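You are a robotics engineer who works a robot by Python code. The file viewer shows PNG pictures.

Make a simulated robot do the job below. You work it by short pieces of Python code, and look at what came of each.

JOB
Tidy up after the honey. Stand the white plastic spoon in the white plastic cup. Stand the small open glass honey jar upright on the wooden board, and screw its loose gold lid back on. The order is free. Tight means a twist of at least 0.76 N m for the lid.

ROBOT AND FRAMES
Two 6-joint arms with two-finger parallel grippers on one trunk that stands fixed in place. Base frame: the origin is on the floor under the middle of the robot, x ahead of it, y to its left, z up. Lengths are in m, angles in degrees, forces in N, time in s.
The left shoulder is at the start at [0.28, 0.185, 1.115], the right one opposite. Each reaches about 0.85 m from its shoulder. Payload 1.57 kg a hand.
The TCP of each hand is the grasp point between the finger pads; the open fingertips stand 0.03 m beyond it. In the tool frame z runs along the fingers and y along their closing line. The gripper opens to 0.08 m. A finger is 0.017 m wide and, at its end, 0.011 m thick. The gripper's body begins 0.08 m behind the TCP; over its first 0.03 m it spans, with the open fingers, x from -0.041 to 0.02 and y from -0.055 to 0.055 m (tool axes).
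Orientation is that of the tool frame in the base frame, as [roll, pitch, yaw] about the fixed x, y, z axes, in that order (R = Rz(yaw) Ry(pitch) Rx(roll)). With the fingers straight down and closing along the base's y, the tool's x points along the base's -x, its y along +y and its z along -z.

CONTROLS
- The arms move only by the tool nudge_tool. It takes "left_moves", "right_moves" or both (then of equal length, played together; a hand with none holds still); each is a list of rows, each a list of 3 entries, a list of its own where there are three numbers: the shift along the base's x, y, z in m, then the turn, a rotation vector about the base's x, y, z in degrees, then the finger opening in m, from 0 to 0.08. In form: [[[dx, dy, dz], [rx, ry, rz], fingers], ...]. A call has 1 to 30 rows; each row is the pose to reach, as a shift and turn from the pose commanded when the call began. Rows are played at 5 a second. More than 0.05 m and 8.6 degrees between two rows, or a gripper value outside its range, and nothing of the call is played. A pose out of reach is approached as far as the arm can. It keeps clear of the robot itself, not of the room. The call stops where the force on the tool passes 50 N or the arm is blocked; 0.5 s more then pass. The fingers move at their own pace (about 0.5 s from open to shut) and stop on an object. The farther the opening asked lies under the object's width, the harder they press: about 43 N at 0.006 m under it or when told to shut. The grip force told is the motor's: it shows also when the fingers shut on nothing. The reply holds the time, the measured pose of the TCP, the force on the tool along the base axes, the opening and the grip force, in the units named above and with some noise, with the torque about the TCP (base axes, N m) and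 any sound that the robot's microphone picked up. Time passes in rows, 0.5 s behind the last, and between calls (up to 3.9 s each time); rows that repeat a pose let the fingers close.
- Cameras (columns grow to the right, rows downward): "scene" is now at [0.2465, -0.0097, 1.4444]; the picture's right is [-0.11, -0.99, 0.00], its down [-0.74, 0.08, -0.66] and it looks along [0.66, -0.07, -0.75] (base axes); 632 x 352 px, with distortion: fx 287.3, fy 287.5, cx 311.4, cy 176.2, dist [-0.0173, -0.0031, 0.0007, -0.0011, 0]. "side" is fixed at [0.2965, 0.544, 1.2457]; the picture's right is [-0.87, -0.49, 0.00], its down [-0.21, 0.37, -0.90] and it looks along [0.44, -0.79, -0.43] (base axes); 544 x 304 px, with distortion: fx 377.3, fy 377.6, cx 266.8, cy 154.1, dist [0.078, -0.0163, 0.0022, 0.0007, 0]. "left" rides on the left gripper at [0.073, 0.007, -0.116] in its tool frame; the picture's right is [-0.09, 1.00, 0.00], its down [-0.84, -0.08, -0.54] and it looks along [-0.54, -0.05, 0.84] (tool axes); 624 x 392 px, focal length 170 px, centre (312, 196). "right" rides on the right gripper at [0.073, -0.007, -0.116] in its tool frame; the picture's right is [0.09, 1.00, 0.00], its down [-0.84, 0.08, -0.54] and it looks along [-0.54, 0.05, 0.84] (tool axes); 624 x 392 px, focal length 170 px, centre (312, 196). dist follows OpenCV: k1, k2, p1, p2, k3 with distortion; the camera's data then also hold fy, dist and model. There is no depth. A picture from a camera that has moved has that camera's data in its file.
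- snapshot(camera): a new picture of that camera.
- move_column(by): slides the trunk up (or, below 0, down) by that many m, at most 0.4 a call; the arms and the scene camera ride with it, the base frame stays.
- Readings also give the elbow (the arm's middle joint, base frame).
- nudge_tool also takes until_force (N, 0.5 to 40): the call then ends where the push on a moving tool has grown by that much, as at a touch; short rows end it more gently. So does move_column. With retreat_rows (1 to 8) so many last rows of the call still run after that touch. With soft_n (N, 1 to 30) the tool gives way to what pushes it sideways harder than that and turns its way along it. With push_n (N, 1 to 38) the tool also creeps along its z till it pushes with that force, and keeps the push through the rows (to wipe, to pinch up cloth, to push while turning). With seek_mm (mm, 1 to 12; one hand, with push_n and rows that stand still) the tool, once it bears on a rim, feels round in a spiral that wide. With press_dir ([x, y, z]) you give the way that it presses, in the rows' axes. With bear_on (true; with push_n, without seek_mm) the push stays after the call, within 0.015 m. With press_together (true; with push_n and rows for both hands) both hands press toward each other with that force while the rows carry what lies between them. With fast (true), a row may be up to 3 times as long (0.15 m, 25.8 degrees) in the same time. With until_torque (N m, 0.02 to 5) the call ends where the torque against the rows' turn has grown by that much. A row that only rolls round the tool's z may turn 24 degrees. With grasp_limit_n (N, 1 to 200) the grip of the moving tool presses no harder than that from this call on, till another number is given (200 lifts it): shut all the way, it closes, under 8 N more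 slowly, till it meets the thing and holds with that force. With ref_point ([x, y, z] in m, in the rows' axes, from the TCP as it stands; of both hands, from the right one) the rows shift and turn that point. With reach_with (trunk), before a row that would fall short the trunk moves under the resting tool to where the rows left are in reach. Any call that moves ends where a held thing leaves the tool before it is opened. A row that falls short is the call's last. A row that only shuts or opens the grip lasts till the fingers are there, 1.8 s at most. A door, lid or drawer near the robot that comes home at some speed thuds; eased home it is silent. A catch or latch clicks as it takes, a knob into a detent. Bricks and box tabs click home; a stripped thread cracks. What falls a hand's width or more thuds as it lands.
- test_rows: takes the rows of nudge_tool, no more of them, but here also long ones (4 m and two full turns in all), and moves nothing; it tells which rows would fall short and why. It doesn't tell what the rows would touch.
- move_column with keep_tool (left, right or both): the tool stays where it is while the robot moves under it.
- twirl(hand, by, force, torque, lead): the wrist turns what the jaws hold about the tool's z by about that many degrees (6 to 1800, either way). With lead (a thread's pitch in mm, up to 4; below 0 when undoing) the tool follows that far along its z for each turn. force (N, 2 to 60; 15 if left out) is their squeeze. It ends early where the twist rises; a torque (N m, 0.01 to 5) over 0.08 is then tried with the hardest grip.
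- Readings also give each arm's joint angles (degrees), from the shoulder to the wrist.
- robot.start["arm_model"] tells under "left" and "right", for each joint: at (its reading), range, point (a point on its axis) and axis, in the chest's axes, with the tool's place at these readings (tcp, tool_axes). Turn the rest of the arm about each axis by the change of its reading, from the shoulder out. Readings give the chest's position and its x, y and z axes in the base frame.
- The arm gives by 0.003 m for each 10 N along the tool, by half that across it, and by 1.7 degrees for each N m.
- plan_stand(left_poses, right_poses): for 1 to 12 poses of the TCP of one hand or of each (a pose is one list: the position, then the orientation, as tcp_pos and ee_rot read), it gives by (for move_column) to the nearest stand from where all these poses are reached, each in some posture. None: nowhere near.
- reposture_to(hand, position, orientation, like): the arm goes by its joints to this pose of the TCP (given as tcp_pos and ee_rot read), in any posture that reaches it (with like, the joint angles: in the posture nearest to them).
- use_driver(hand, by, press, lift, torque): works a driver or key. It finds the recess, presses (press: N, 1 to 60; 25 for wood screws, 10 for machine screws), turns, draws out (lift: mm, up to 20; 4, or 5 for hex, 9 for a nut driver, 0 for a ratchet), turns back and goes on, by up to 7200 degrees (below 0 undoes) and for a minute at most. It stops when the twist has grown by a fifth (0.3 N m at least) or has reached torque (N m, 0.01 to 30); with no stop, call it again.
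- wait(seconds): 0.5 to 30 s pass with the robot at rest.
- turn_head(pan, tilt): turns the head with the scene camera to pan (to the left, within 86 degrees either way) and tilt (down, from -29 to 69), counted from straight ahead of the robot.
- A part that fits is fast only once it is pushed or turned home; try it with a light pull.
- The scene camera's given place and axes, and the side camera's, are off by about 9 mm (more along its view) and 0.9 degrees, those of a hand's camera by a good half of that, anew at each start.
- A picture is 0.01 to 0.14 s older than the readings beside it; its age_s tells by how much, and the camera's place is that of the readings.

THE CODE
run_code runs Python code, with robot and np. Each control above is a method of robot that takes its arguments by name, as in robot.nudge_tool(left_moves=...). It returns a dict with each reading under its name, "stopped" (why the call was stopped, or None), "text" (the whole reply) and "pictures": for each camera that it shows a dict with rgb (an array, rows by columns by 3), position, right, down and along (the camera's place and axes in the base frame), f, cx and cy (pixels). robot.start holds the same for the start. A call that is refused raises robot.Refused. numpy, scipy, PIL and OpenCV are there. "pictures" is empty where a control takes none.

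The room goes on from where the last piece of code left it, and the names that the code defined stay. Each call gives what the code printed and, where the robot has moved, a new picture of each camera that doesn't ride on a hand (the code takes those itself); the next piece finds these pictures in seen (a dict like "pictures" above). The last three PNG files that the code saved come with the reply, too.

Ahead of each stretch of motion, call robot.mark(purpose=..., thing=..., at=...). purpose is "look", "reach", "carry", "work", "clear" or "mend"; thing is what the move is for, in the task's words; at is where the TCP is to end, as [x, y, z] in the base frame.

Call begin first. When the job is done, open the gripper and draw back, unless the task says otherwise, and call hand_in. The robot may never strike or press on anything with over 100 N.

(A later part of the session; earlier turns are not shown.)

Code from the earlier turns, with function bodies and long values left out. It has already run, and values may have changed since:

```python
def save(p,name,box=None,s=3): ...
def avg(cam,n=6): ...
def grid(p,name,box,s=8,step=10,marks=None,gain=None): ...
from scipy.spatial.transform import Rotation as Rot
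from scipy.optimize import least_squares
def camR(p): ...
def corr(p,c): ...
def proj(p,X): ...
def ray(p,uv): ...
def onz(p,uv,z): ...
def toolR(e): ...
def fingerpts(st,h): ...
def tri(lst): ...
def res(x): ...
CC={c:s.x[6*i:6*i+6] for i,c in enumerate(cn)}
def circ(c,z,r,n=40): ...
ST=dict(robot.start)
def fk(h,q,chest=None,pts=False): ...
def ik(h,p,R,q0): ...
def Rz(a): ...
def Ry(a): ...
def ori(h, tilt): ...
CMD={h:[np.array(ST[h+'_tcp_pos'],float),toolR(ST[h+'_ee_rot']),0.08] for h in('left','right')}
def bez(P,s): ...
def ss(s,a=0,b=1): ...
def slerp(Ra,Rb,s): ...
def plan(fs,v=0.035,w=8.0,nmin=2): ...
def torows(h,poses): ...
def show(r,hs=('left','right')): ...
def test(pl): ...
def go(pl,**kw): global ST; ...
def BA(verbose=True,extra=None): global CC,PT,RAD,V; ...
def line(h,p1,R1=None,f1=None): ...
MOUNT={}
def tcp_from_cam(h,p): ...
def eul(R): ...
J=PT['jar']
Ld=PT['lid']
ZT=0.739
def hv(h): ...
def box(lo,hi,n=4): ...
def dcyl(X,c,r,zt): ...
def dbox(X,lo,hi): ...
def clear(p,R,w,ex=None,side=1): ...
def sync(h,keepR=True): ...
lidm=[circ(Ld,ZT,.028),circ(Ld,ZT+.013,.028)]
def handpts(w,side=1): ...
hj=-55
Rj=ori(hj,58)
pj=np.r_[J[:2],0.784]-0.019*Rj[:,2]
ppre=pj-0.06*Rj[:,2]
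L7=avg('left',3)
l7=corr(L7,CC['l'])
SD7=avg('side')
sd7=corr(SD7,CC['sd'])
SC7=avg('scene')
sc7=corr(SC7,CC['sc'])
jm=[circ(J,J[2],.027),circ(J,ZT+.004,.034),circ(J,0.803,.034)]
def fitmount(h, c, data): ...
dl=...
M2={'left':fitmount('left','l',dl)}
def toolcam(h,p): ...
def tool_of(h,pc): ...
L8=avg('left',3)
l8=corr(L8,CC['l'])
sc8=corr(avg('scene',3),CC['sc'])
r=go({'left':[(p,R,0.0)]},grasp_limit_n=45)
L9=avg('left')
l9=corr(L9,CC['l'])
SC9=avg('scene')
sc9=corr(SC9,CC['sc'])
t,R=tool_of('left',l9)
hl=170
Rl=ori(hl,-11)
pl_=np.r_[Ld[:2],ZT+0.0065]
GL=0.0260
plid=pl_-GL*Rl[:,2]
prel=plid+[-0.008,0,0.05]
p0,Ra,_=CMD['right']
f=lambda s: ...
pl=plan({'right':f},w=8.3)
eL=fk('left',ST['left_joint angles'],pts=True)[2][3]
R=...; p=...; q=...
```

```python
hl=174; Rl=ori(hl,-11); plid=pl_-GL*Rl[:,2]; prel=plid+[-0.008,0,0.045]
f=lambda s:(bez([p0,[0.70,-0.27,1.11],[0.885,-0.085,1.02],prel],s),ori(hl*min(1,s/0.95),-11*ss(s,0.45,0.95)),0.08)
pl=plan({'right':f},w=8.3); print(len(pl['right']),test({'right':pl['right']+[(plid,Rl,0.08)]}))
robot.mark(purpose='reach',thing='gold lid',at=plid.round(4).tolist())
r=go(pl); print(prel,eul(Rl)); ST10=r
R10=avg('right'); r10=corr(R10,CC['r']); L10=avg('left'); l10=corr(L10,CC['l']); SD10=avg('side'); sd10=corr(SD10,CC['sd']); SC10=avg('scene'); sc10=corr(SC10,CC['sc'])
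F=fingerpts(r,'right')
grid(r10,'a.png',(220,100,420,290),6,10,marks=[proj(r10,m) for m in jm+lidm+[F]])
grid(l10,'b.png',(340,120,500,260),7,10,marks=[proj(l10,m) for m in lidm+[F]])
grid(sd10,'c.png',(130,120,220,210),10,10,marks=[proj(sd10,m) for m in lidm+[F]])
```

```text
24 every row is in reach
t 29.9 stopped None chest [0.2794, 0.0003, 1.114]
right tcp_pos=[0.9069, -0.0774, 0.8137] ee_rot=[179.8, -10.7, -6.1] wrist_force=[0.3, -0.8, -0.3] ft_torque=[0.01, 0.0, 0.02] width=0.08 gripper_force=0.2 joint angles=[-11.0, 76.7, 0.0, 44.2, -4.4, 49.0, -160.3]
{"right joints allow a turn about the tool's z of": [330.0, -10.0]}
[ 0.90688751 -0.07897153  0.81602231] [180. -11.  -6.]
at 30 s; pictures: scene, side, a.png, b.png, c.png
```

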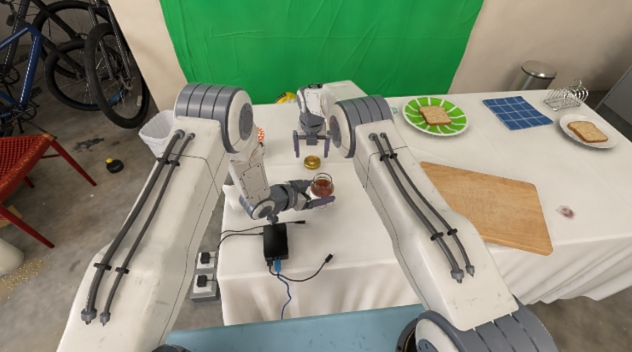

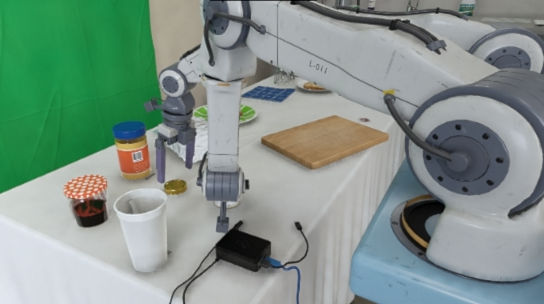

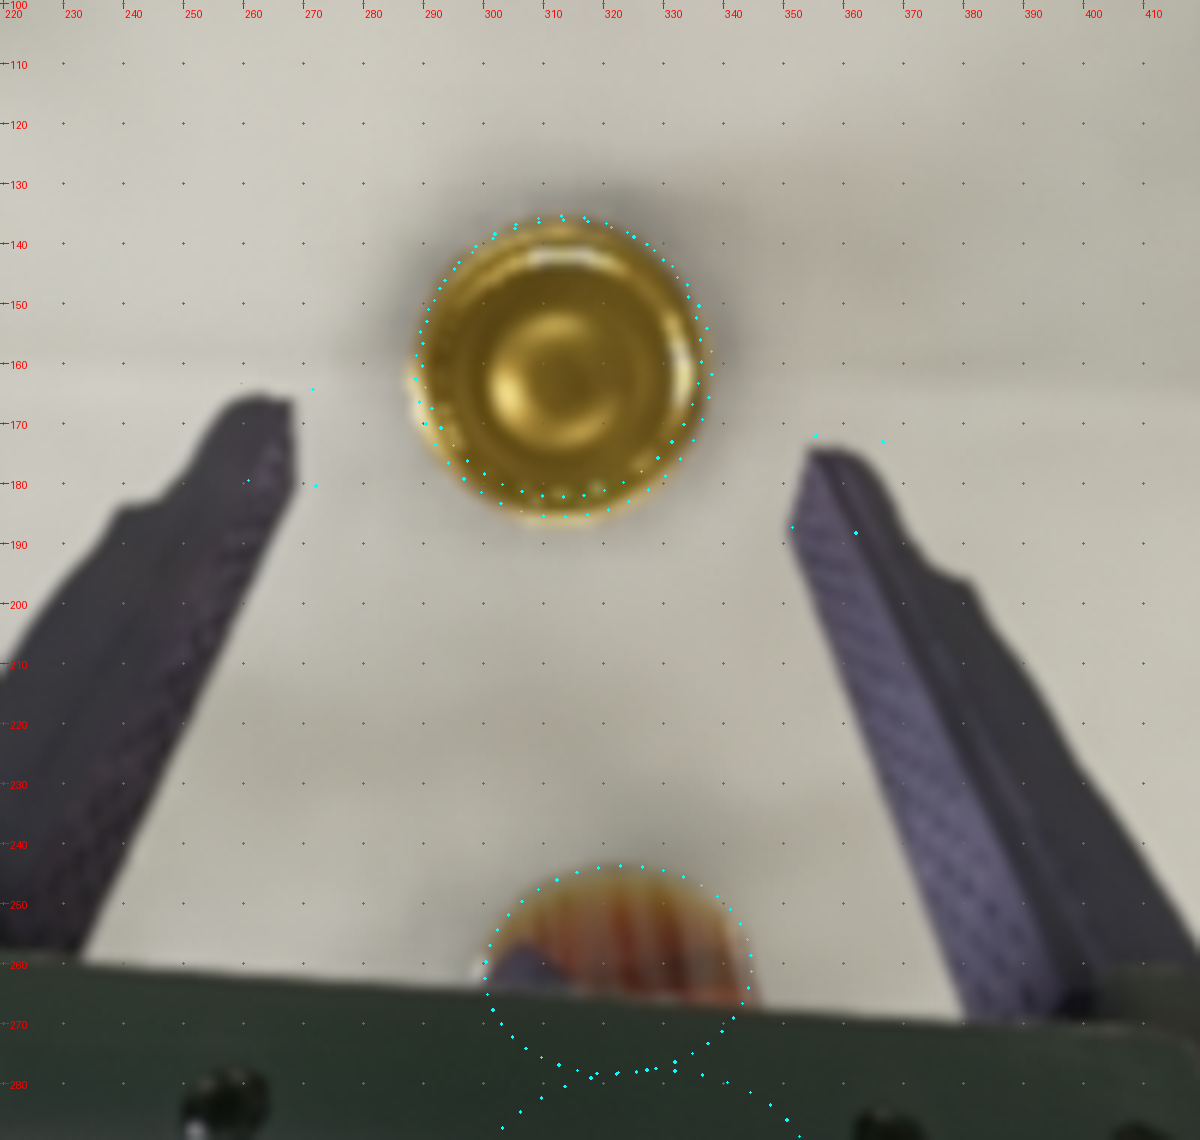

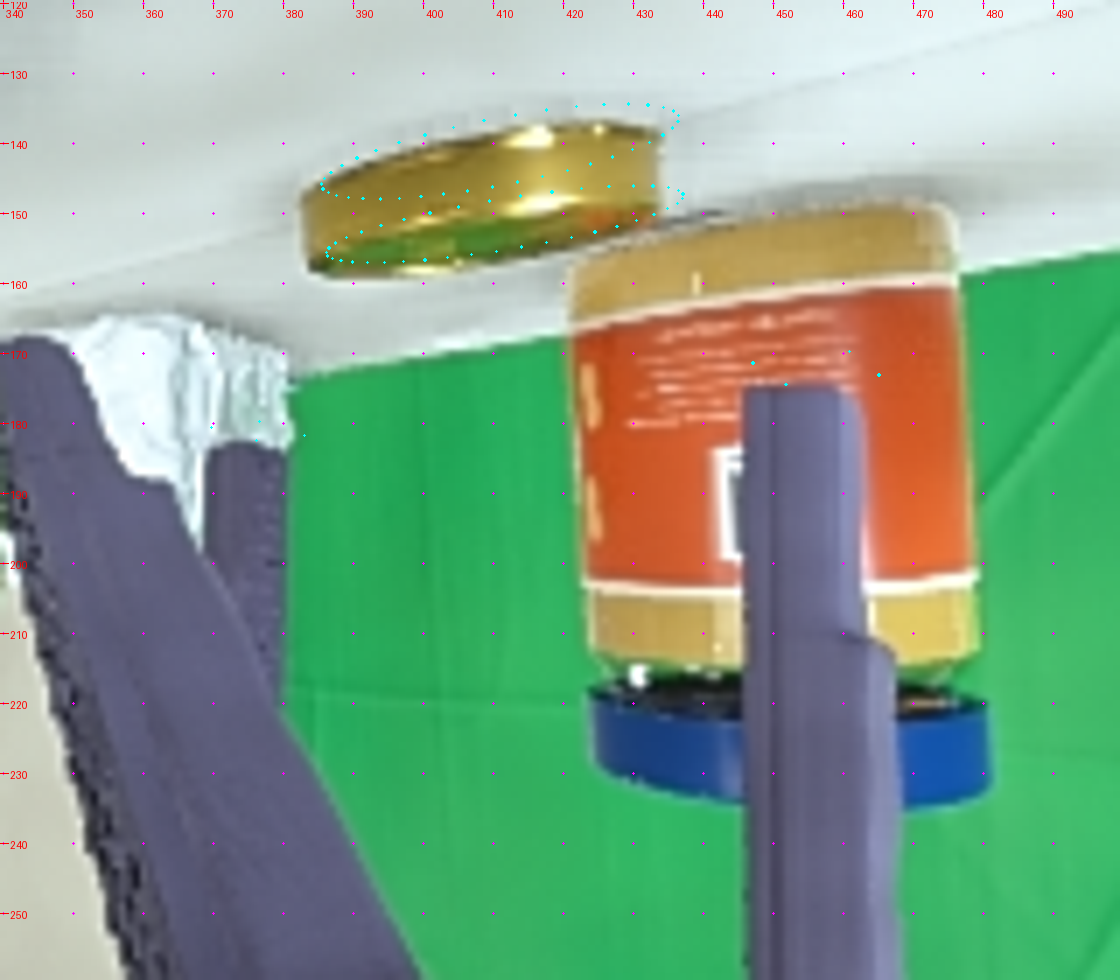

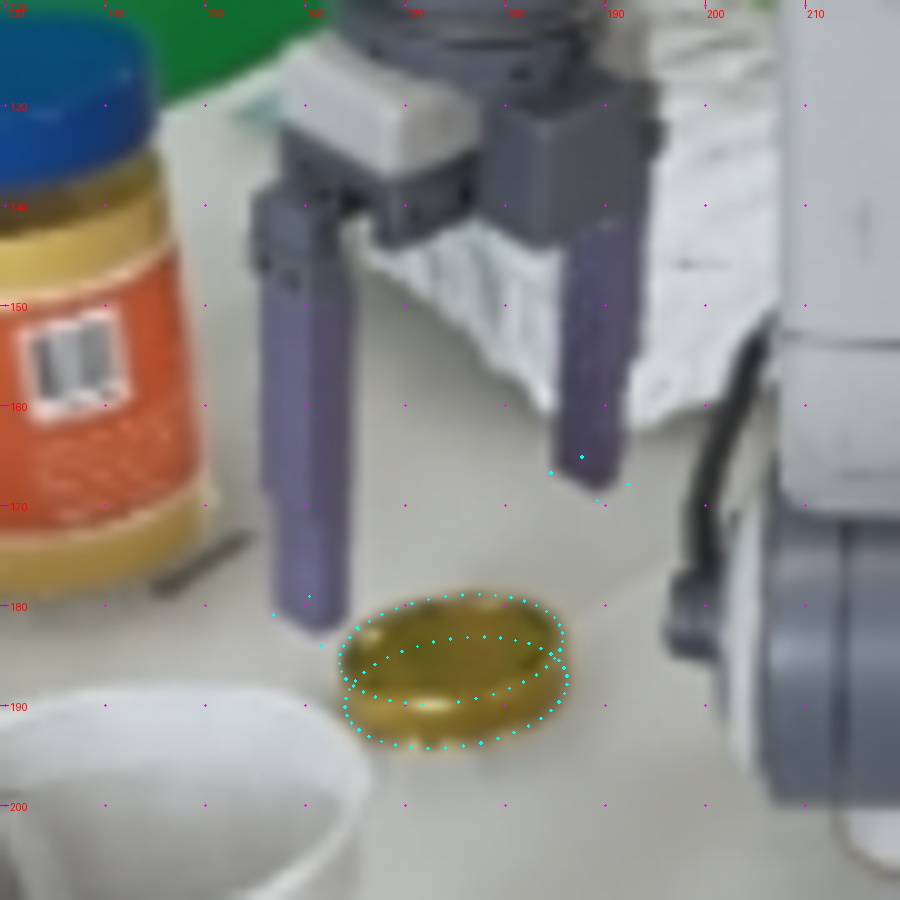

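```python
dr=[((-.0085,.04,.03),(351,189)),((.0085,.04,.03),(354,174)),((-.0085,-.04,.03),(269.2,181)),((.0085,-.04,.03),(268.4,165.4))]
M2['right']=fitmount('right','r',dr)
t,R=tool_of('right',r10); print(t.round(4),eul(R),fk('right',ST['right_joint angles'])[0].round(4))
sync('right'); CMD['right'][0][:2]=(CMD['right'][0][:2]+2*t[:2])/3; print(CMD['right'][0])
r=go(plan({'right':line('right',plid+[0,-0.0004,0],Rl,0.07)},v=0.014)); print(plid)
R11=avg('right'); r11=corr(R11,CC['r']); L11=avg('left'); l11=corr(L11,CC['l'])
t,R=tool_of('right',r11); print(t.round(4),eul(R),(R.T@(pl_-t)).round(4))
F=fingerpts(r,'right')
grid(r11,'a.png',(240,120,400,240),7,10,marks=[proj(r11,m) for m in lidm])
grid(l11,'b.png',(355,120,475,180),10,10,marks=[proj(l11,m) for m in lidm+[F]])
```

```text
right [ 0.0741 -0.0085 -0.118 ] [ 0.0736 -0.0067 -0.1165] 0.85
[ 0.9067 -0.0753  0.8172] [179.75 -10.67  -6.02] [ 0.9061 -0.0761  0.815 ]
sync right [-0.4  2.2 -1.7]
[ 0.90666225 -0.07579728  0.81432609]
t 31.6 stopped None chest [0.2794, 0.0003, 1.114]
right tcp_pos=[0.9142, -0.0818, 0.7732] ee_rot=[179.8, -10.7, -6.1] wrist_force=[-0.2, 0.6, -0.3] ft_torque=[-0.02, 0.01, -0.03] width=0.0699 gripper_force=0.0 joint angles=[-10.4, 85.8, 0.0, 32.8, -4.1, 51.2, -161.1]
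{"right joints allow a turn about the tool's z of": [330.0, -10.0]}
[ 0.91488751 -0.07897153  0.77102231]
[ 0.9137 -0.0789  0.7748] [179.74 -10.65  -6.17] [ 0.0006 -0.0002  0.03  ]
at 32 s; pictures: scene, side, a.png, b.png
```

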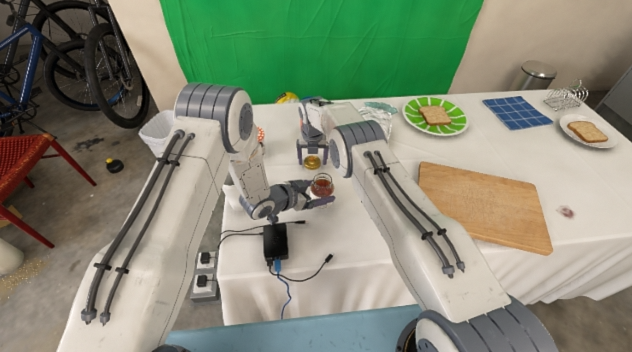

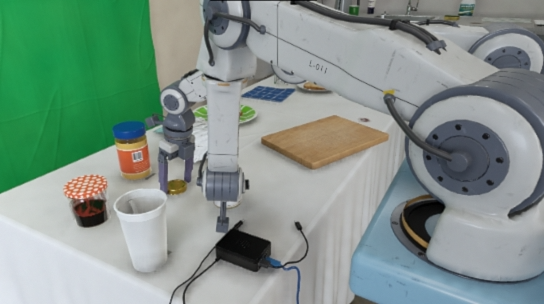

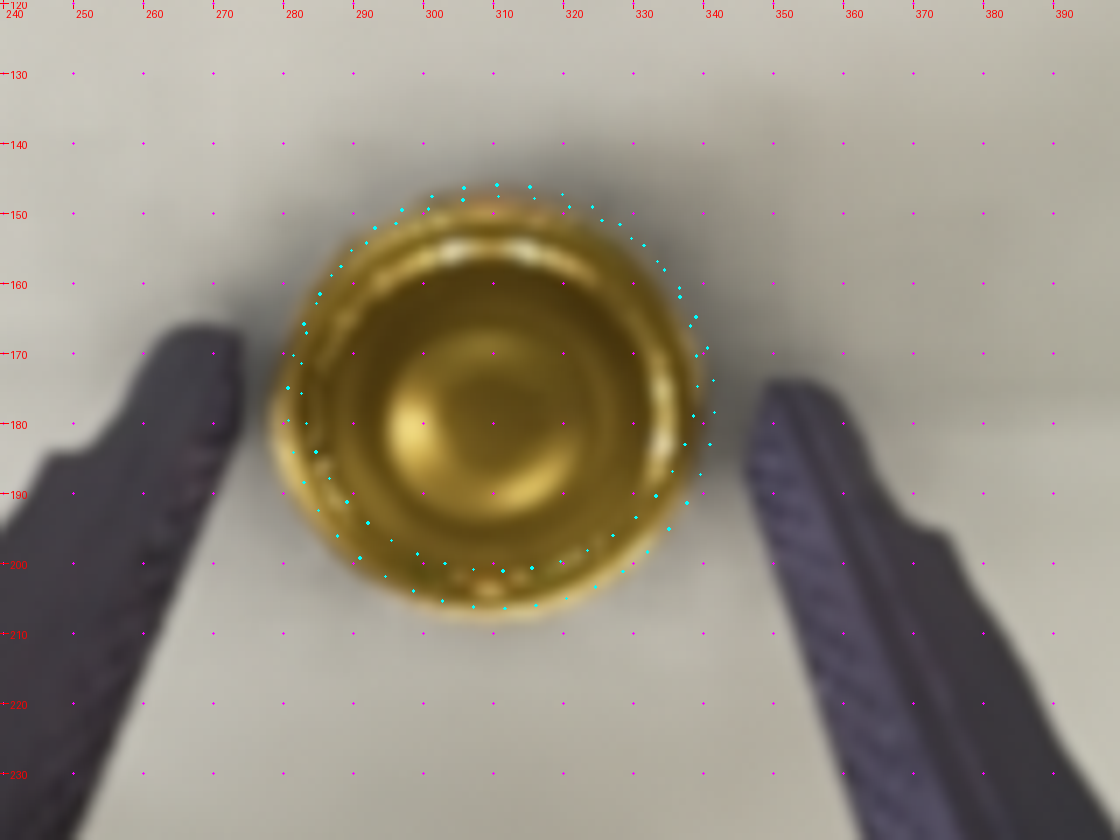

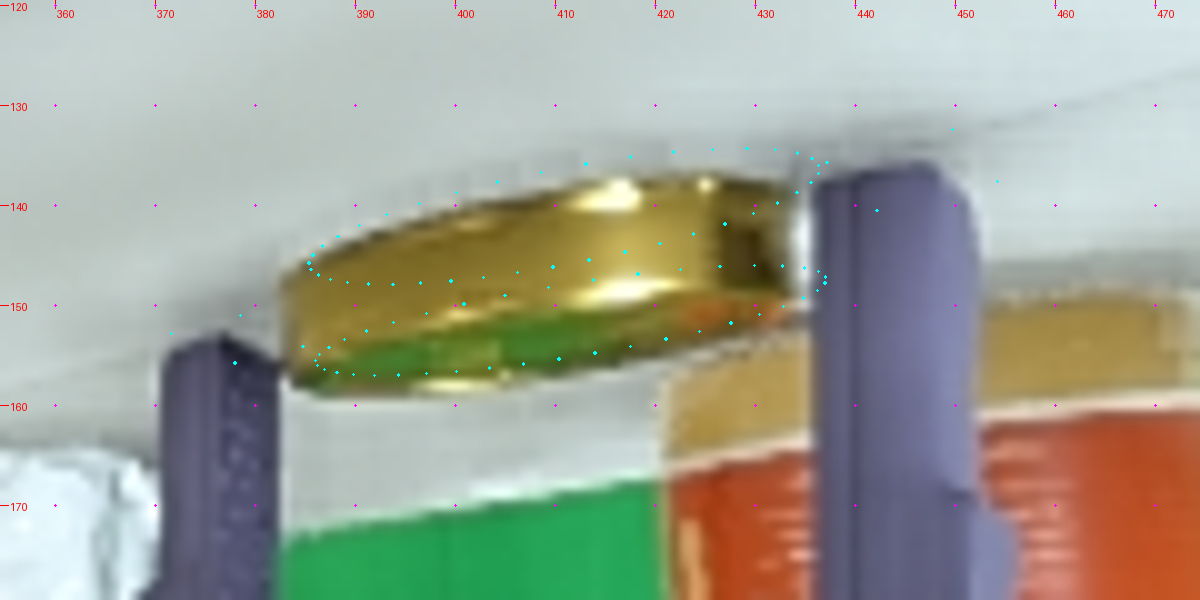

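```python
p,R,w=CMD['right']; p=p+[0.0003,0.0003,-0.0021]
r=go({'right':[(p,R,0.064),(p,R,0.0)]},grasp_limit_n=45); ST12=r
R12=avg('right'); r12=corr(R12,CC['r']); L12=avg('left'); l12=corr(L12,CC['l'])
t,R=tool_of('right',r12); print(t.round(4),eul(R),(R.T@(pl_-t)).round(4),fk('right',ST['right_joint angles'])[0].round(4),eul(fk('right',ST['right_joint angles'])[1]))
F=fingerpts(r,'right')
grid(r12,'a.png',(260,135,360,220),11,10,marks=[proj(r12,m) for m in lidm])
grid(l12,'b.png',(355,120,475,180),10,10,marks=[proj(l12,m) for m in lidm+[F]])
```

```text
t 32.6 stopped None chest [0.2793, 0.0003, 1.114]
right tcp_pos=[0.9151, -0.0802, 0.7708] ee_rot=[179.6, -10.8, -6.2] wrist_force=[-1.2, 0.5, 2.8] ft_torque=[-0.09, 0.01, -0.01] width=0.0579 gripper_force=43.5 joint angles=[-10.5, 86.4, 0.0, 31.8, -4.4, 51.6, -160.9]
{"right joints allow a turn about the tool's z of": [330.0, -10.0]}
[ 0.9165 -0.0802  0.7738] [179.56 -10.7   -6.11] [-0.0021 -0.0013  0.0284] [ 0.9148 -0.0806  0.772 ] [179.62 -10.84  -6.14]
at 33 s; pictures: scene, side, a.png, b.png
```

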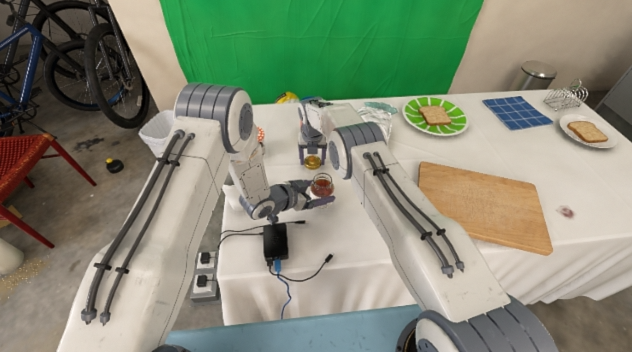

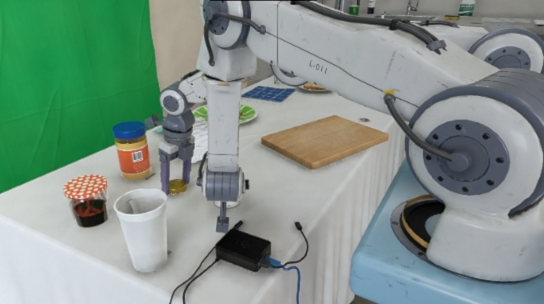

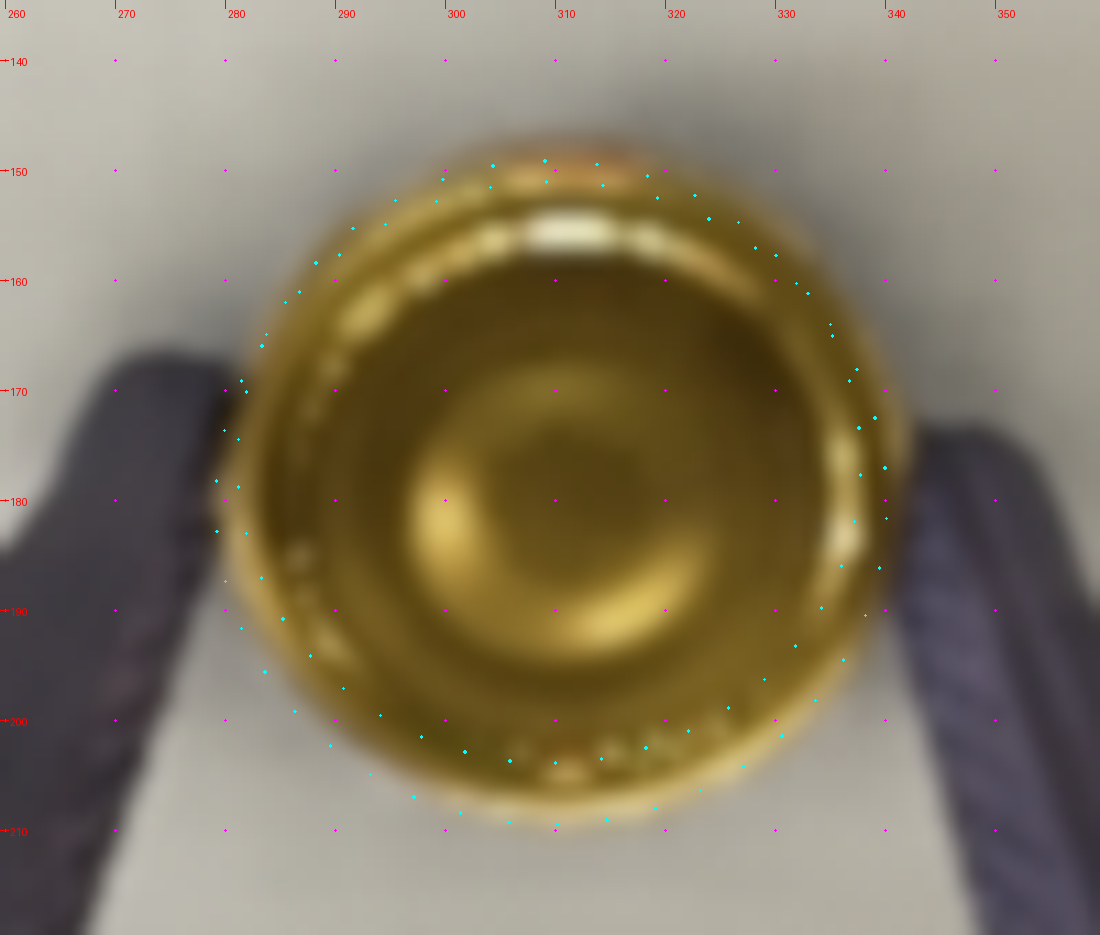

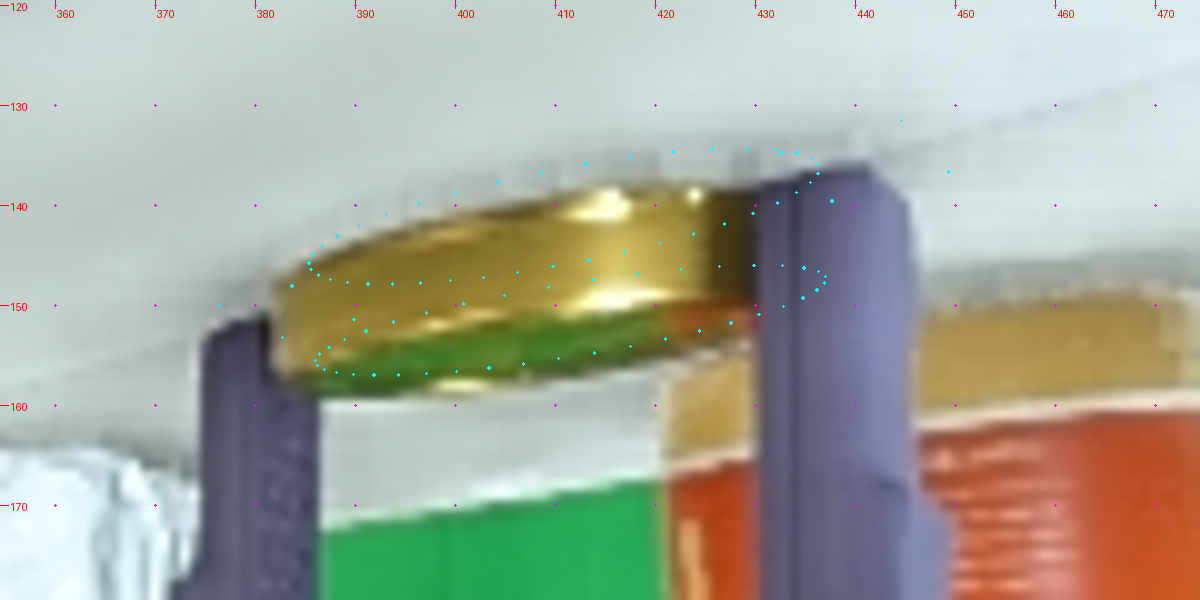

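```python
p0,Ra,_=CMD['right']
d=np.r_[np.array([0.7648,-0.0930])-np.array([0.9195,-0.0805]),0.1045]
f=lambda s:(bez([p0,p0+[-0.008,0,0.09],p0+[-0.04,-0.003,0.145],p0+d+[0.01,0,0.035],p0+d],s),Ra,0.0)
pl=plan({'right':f},v=0.028); print(len(pl['right']),test(pl))
tl,RLh=tool_of('left',l12); HL=handpts(0.069)@RLh.T+tl
from scipy.spatial.distance import cdist
for p,R,w in pl['right']:
    lc=p-p0+[0.9195,-0.0805,ZT]
    print(lc.round(3),round(dcyl(circ(lc,lc[2],.029),J,.035,.835),3),cdist(handpts(.058,-1)@R.T+p,HL).min().round(3))
robot.mark(purpose='carry',thing='gold lid',at=(p0+d-[0,0,0.017]).round(4).tolist())
r=go(pl); ST13=r
R13=avg('right'); r13=corr(R13,CC['r']); L13=avg('left'); l13=corr(L13,CC['l']); SC13=avg('scene',10); sc13=corr(SC13,CC['sc'])
t,R=tool_of('right',r13); print(t.round(4),eul(R),fk('right',ST['right_joint angles'])[0].round(4),eul(fk('right',ST['right_joint angles'])[1]))
grid(r13,'a.png',(250,100,370,220),8,10,marks=[proj(r13,m) for m in jm])
grid(l13,'b.png',(245,195,365,290),10,10)
grid(sc13,'c.png',(295,150,350,210),16,10)
```

```text
11 every row is in reach
[ 0.918 -0.081  0.749] 0.09 0.076
[ 0.915 -0.081  0.77 ] 0.087 0.087
[ 0.909 -0.081  0.795] 0.08 0.093
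[ 0.898 -0.082  0.818] 0.069 0.089
[ 0.883 -0.083  0.839] 0.054 0.086
[ 0.862 -0.085  0.854] 0.039 0.076
[ 0.838 -0.087  0.864] 0.03 0.066
[ 0.813 -0.089  0.867] 0.032 0.053
[ 0.788 -0.091  0.863] 0.028 0.039
[ 0.77  -0.093  0.852] 0.017 0.023
[ 0.765 -0.093  0.844] 0.009 0.018
t 35.4 stopped None chest [0.2794, 0.0003, 1.1139]
right tcp_pos=[0.7588, -0.0936, 0.8745] ee_rot=[179.7, -10.8, -6.2] wrist_force=[0.1, 0.5, -0.6] ft_torque=[0.04, -0.02, -0.01] width=0.0579 gripper_force=42.9 joint angles=[-12.5, 45.5, 0.0, 101.3, -9.3, 23.4, -153.1]
{"right joints allow a turn about the tool's z of": [320.0, -20.0]}
[ 0.7596 -0.0911  0.8759] [179.67 -10.71  -6.04] [ 0.7587 -0.0932  0.8736] [179.72 -10.72  -6.15]
at 35 s; pictures: scene, side, a.png, b.png, c.png
```

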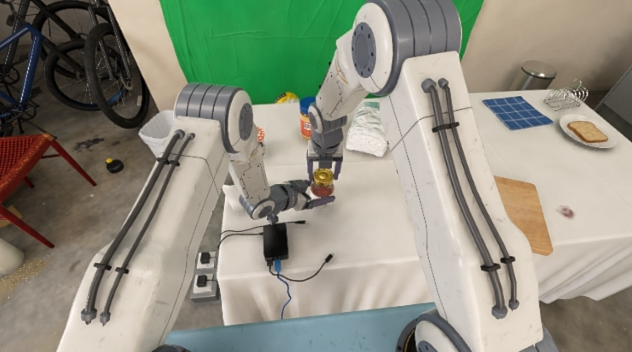

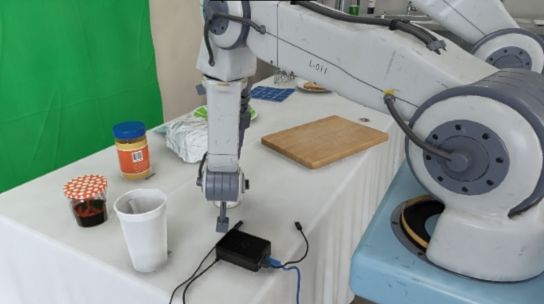

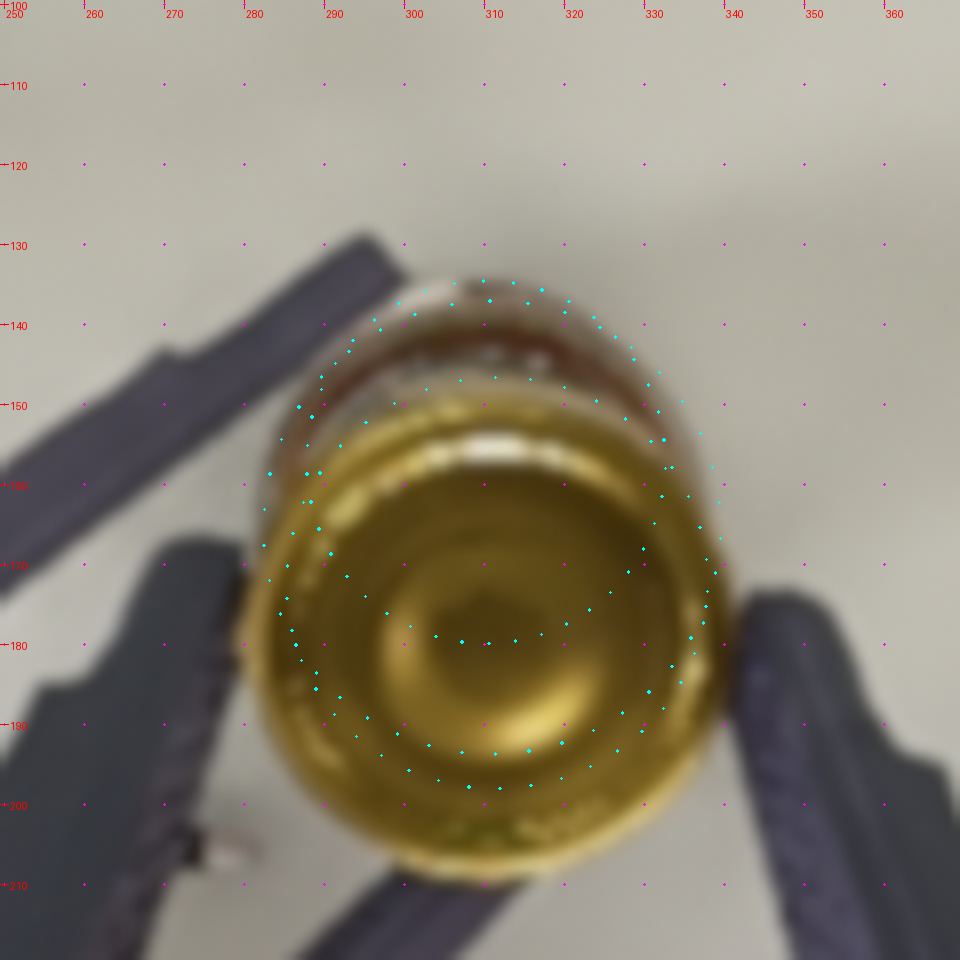

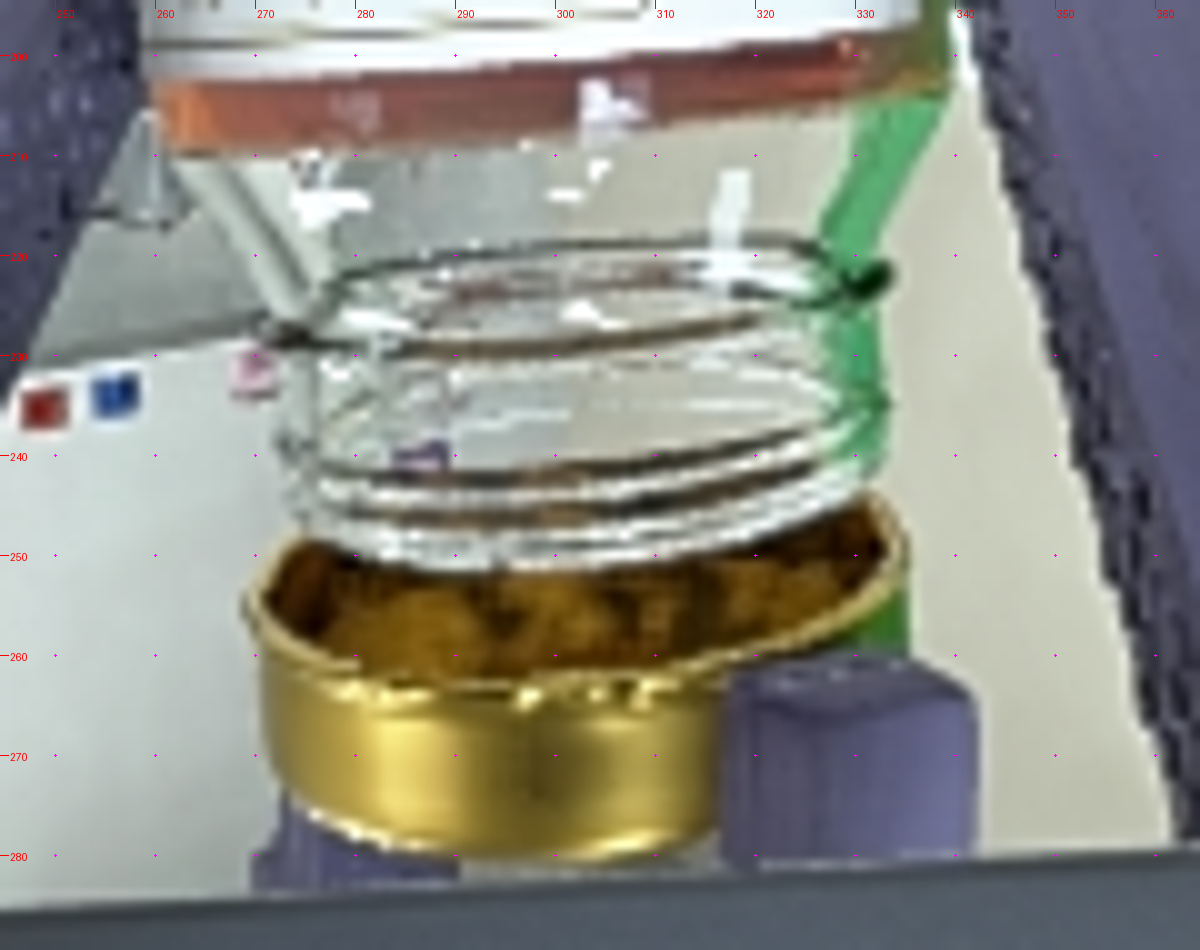

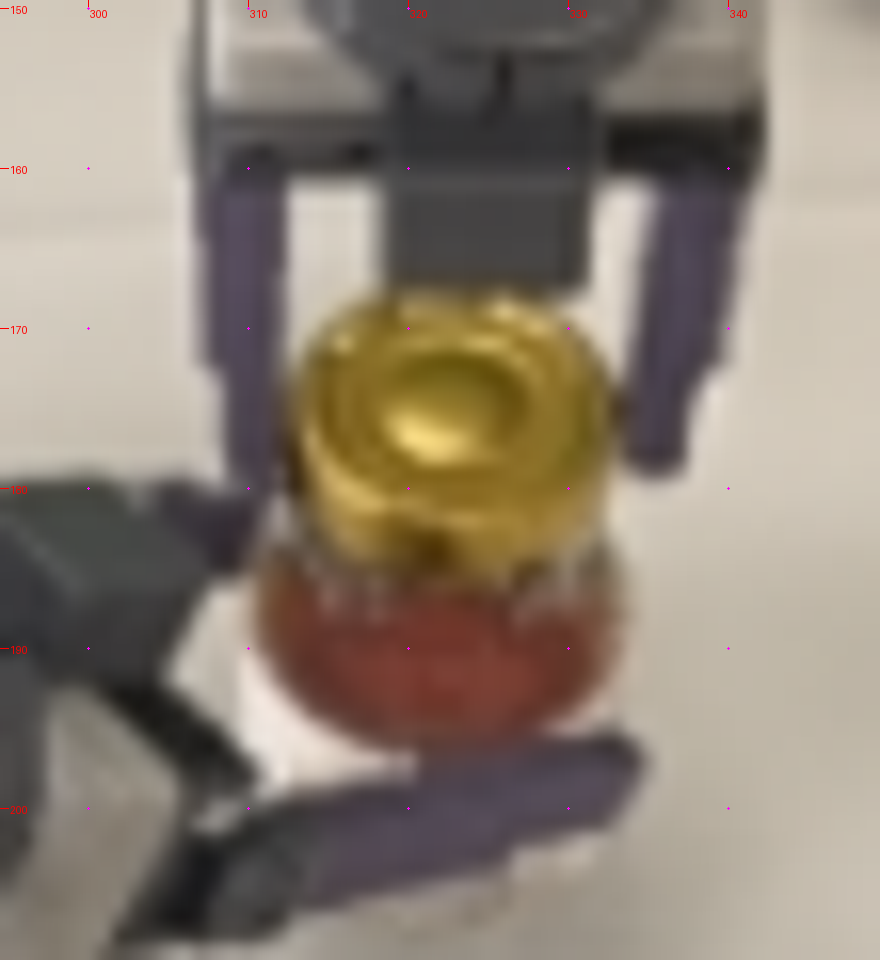

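```python
def fitcirc(p,px,c0,rad,tilt=False,fixr=True,prior=None):
    px=np.array(px,float)
    def pts(x,n=360):
        Rr=Rot.from_rotvec([x[3],x[4],0]).as_matrix(); return circ((0,0),0,x[5],n)@Rr.T+x[:3]
    def res(x):
        U=proj(p,pts(x)); d=cdist(px,U); i=d.argmin(1); t=U[(i+1)%360]-U[i-1]; t/=np.linalg.norm(t,axis=1)[:,None]; e=px-U[i]
        return np.r_[(e[:,0]*t[:,1]-e[:,1]*t[:,0])/0.3,(x[:3]-c0)/(prior or 0.003),x[3:5]/(0.1 if tilt else 1e-4),(x[5]-rad)/(1e-4 if fixr else 0.003)]
    s=least_squares(res,np.r_[c0,0,0,rad],x_scale=0.001,diff_step=None); print(s.x[:3].round(4),np.degrees(s.x[3:5]).round(1),s.x[5].round(4),np.abs(s.fun).max().round(1)); return s.x,pts(s.x,60)
a,A=fitcirc(l13,[(274,245.5),(278,249),(285,251),(295,251.7),(305,251),(315,249),(325,246),(331,242.5),(332.7,240)],np.array([.7648,-.093,.835]),.0255,fixr=False,prior=0.001)
b,B=fitcirc(l13,[(268.8,255),(271,258.8),(275,261),(281,263),(290,264),(300,263.7),(310,262.4),(320,260),(328,256.8),(334,252.5),(335.7,249.3),(333,245.2),(272,250.3)],np.array([.7635,-.094,.843]),.029,tilt=True)
print('bead'); c,Cc=fitcirc(l13,[(270,227.5),(333.7,222),(295,229.5),(315,227.3),(285,229.7)],np.r_[a[:2],.82],.0275,fixr=False,prior=0.001)
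grid(l13,'a.png',(255,210,350,285),12,10,marks=[proj(l13,m) for m in(A,B,Cc)])
grid(sc9,'b.png',(295,150,350,210),16,10,marks=[proj(sc9,circ((.7648,-.093),.8335,.026))])
grid(sc13,'c.png',(295,150,350,210),16,10,marks=[proj(sc13,circ((.7648,-.093),z,.029)) for z in(.8425,.855)])
```

```text
[ 0.7643 -0.0931  0.8354] [-0.  0.] 0.0253 1.0
[ 0.764  -0.0955  0.8437] [-0.1 -0.2] 0.029 0.7
bead
[ 0.7645 -0.0932  0.8188] [-0. -0.] 0.0282 1.2
at 35 s; pictures: a.png, b.png, c.png
```

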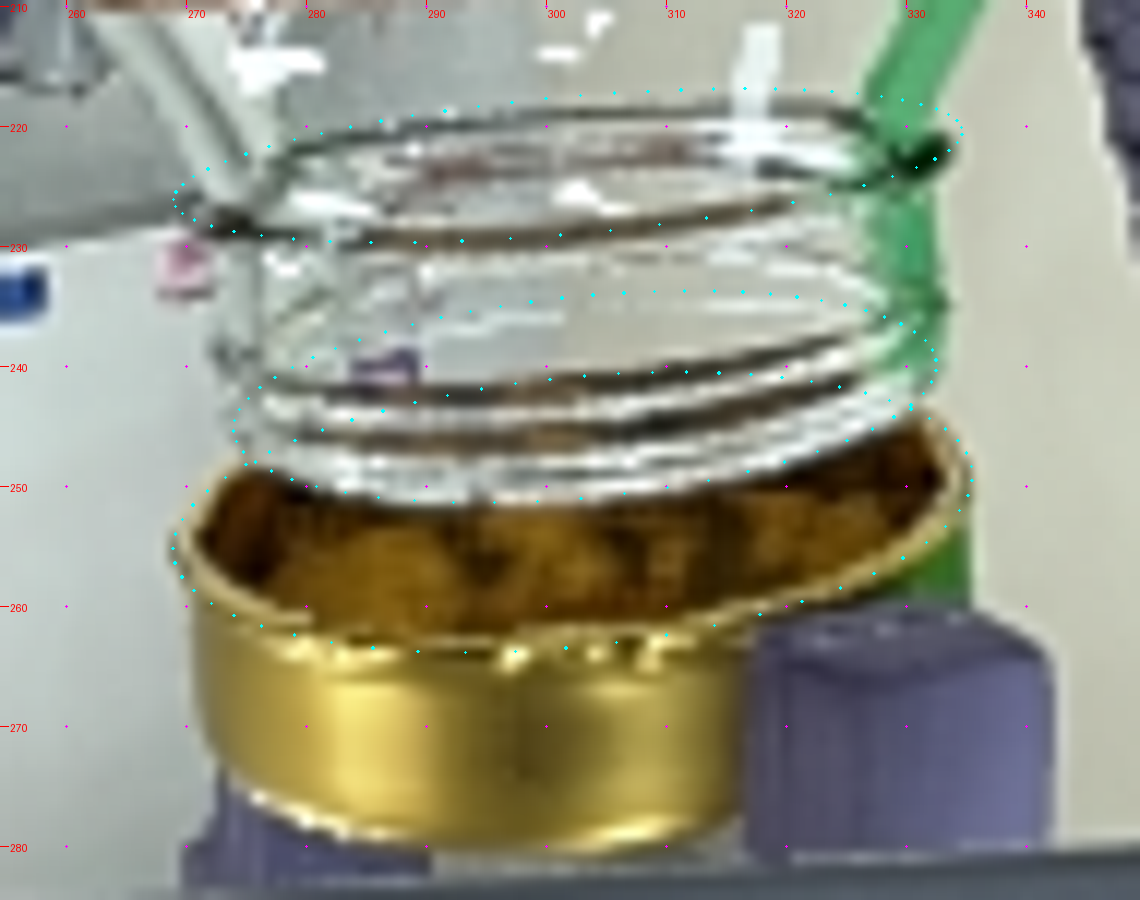

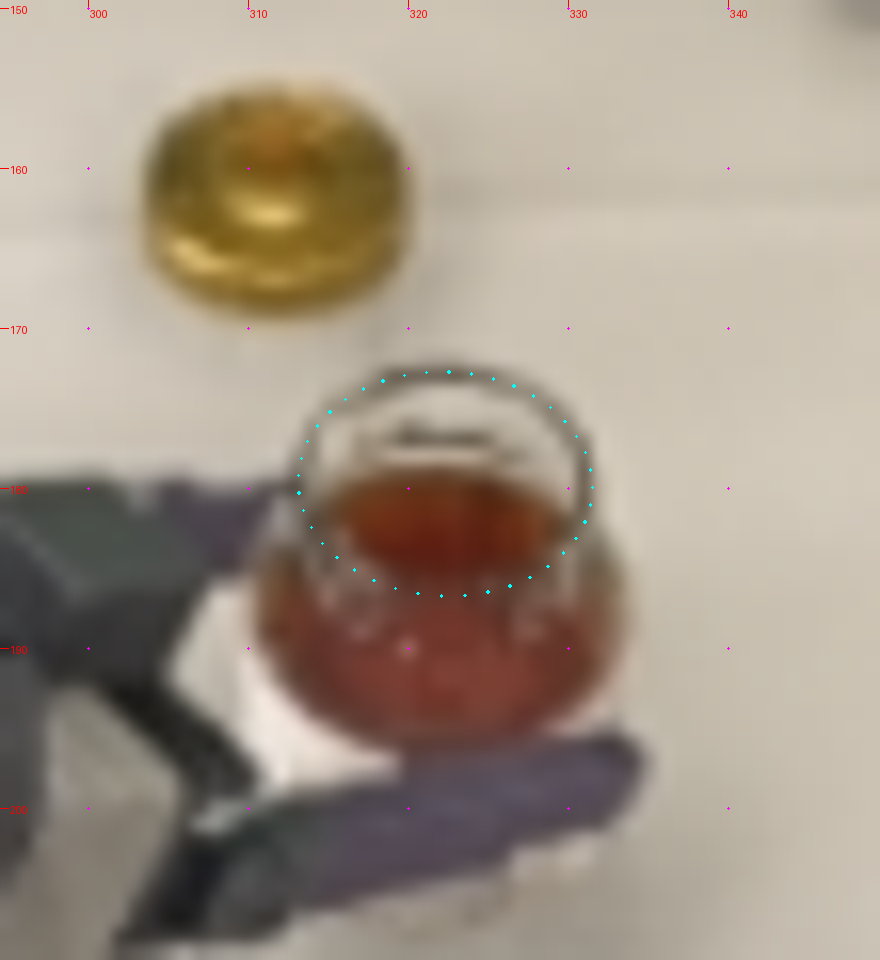

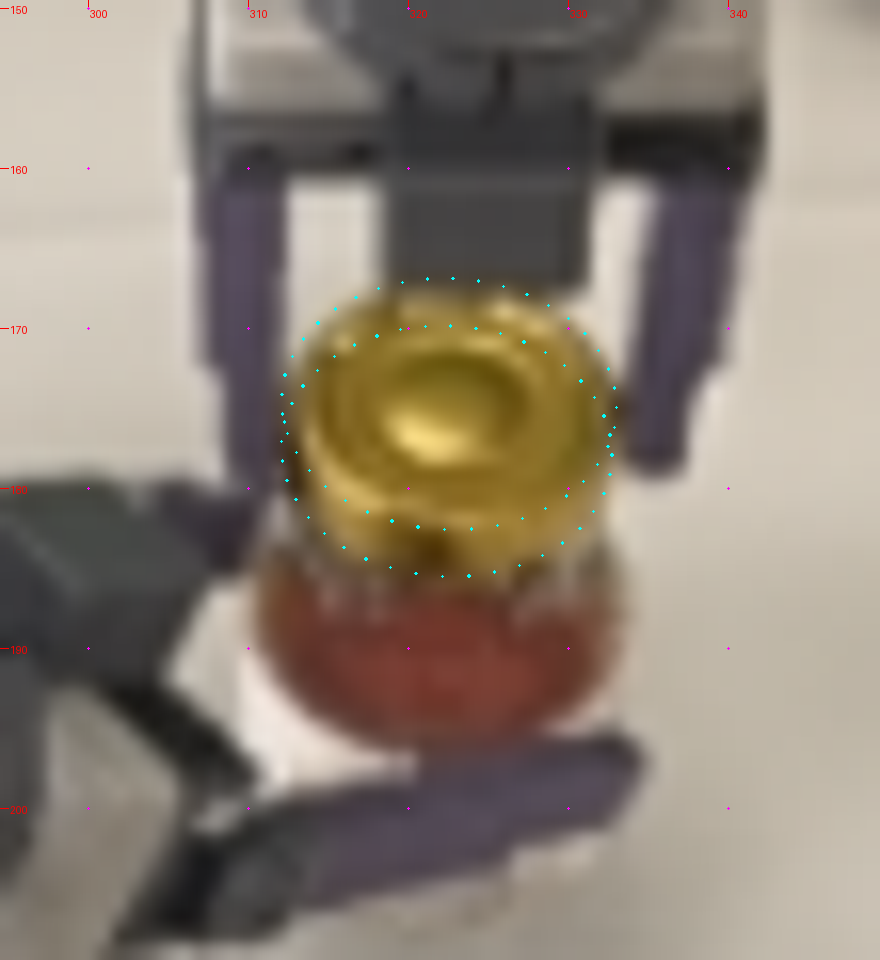

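```python
p,R,w=CMD['right']; p=p+[0.0013,0.0008,0]
zs=np.r_[0.002,0.0045,0.0065,np.arange(0.008,0.0225,0.0012)]
r=go({'right':[(p-[0,0,z],R,0.0) for z in zs]},until_force=4); show(r,['left']); ST14=r; print(p,eul(R))
pc14,Rc14=p.copy(),R.copy()
L14=avg('left'); l14=corr(L14,CC['l']); R14=avg('right',3); r14=corr(R14,CC['r'])
t,R=tool_of('right',r14); print(t.round(4),eul(R),fk('right',ST['right_joint angles'])[0].round(4),eul(fk('right',ST['right_joint angles'])[1]))
grid(l14,'a.png',(255,210,350,285),12,10,marks=[proj(l13,m) for m in(A,Cc)])
grid(r14,'b.png',(260,135,360,220),8,10)
```

```text
t 37.2 stopped stopped in row 7 (right hand): the force on the tool changed by as much as was asked; the commanded pose now lies on the row's line, as far along as the tool got chest [0.2794, 0.0003, 1.1139]
right tcp_pos=[0.7635, -0.0923, 0.8674] ee_rot=[179.7, -10.7, -6.0] wrist_force=[0.8, 0.8, 1.8] ft_torque=[0.0, 0.05, -0.03] width=0.0579 gripper_force=42.9 joint angles=[-12.5, 46.7, 0.0, 100.3, -9.3, 23.1, -153.1]
{"right joints allow a turn about the tool's z of": [320.0, -20.0], 'stopped in row 7 (right hand)': "the force on the tool changed by as much as was asked; the commanded pose now lies on the row's line, as far along as the tool got"}
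t 37.2 stopped stopped in row 7 (right hand): the force on the tool changed by as much as was asked; the commanded pose now lies on the row's line, as far along as the tool got chest [0.2794, 0.0003, 1.1139]
left tcp_pos=[0.7568, -0.0794, 0.7954] ee_rot=[-179.8, 58.0, 124.8] wrist_force=[-0.6, 0.3, 1.0] ft_torque=[0.03, 0.0, 0.01] width=0.0689 gripper_force=42.8 joint angles=[-16.2, 68.7, 0.0, 105.7, -41.8, -53.7, 4.6]
{"right joints allow a turn about the tool's z of": [320.0, -20.0], 'stopped in row 7 (right hand)': "the force on the tool changed by as much as was asked; the commanded pose now lies on the row's line, as far along as the tool got"}
[ 0.76178751 -0.09077153  0.87342231] [180. -11.  -6.]
[ 0.7643 -0.091   0.869 ] [179.71 -10.7   -6.1 ] [ 0.7624 -0.0922  0.8675] [179.79 -10.8   -6.14]
at 37 s; pictures: scene, side, a.png, b.png
```

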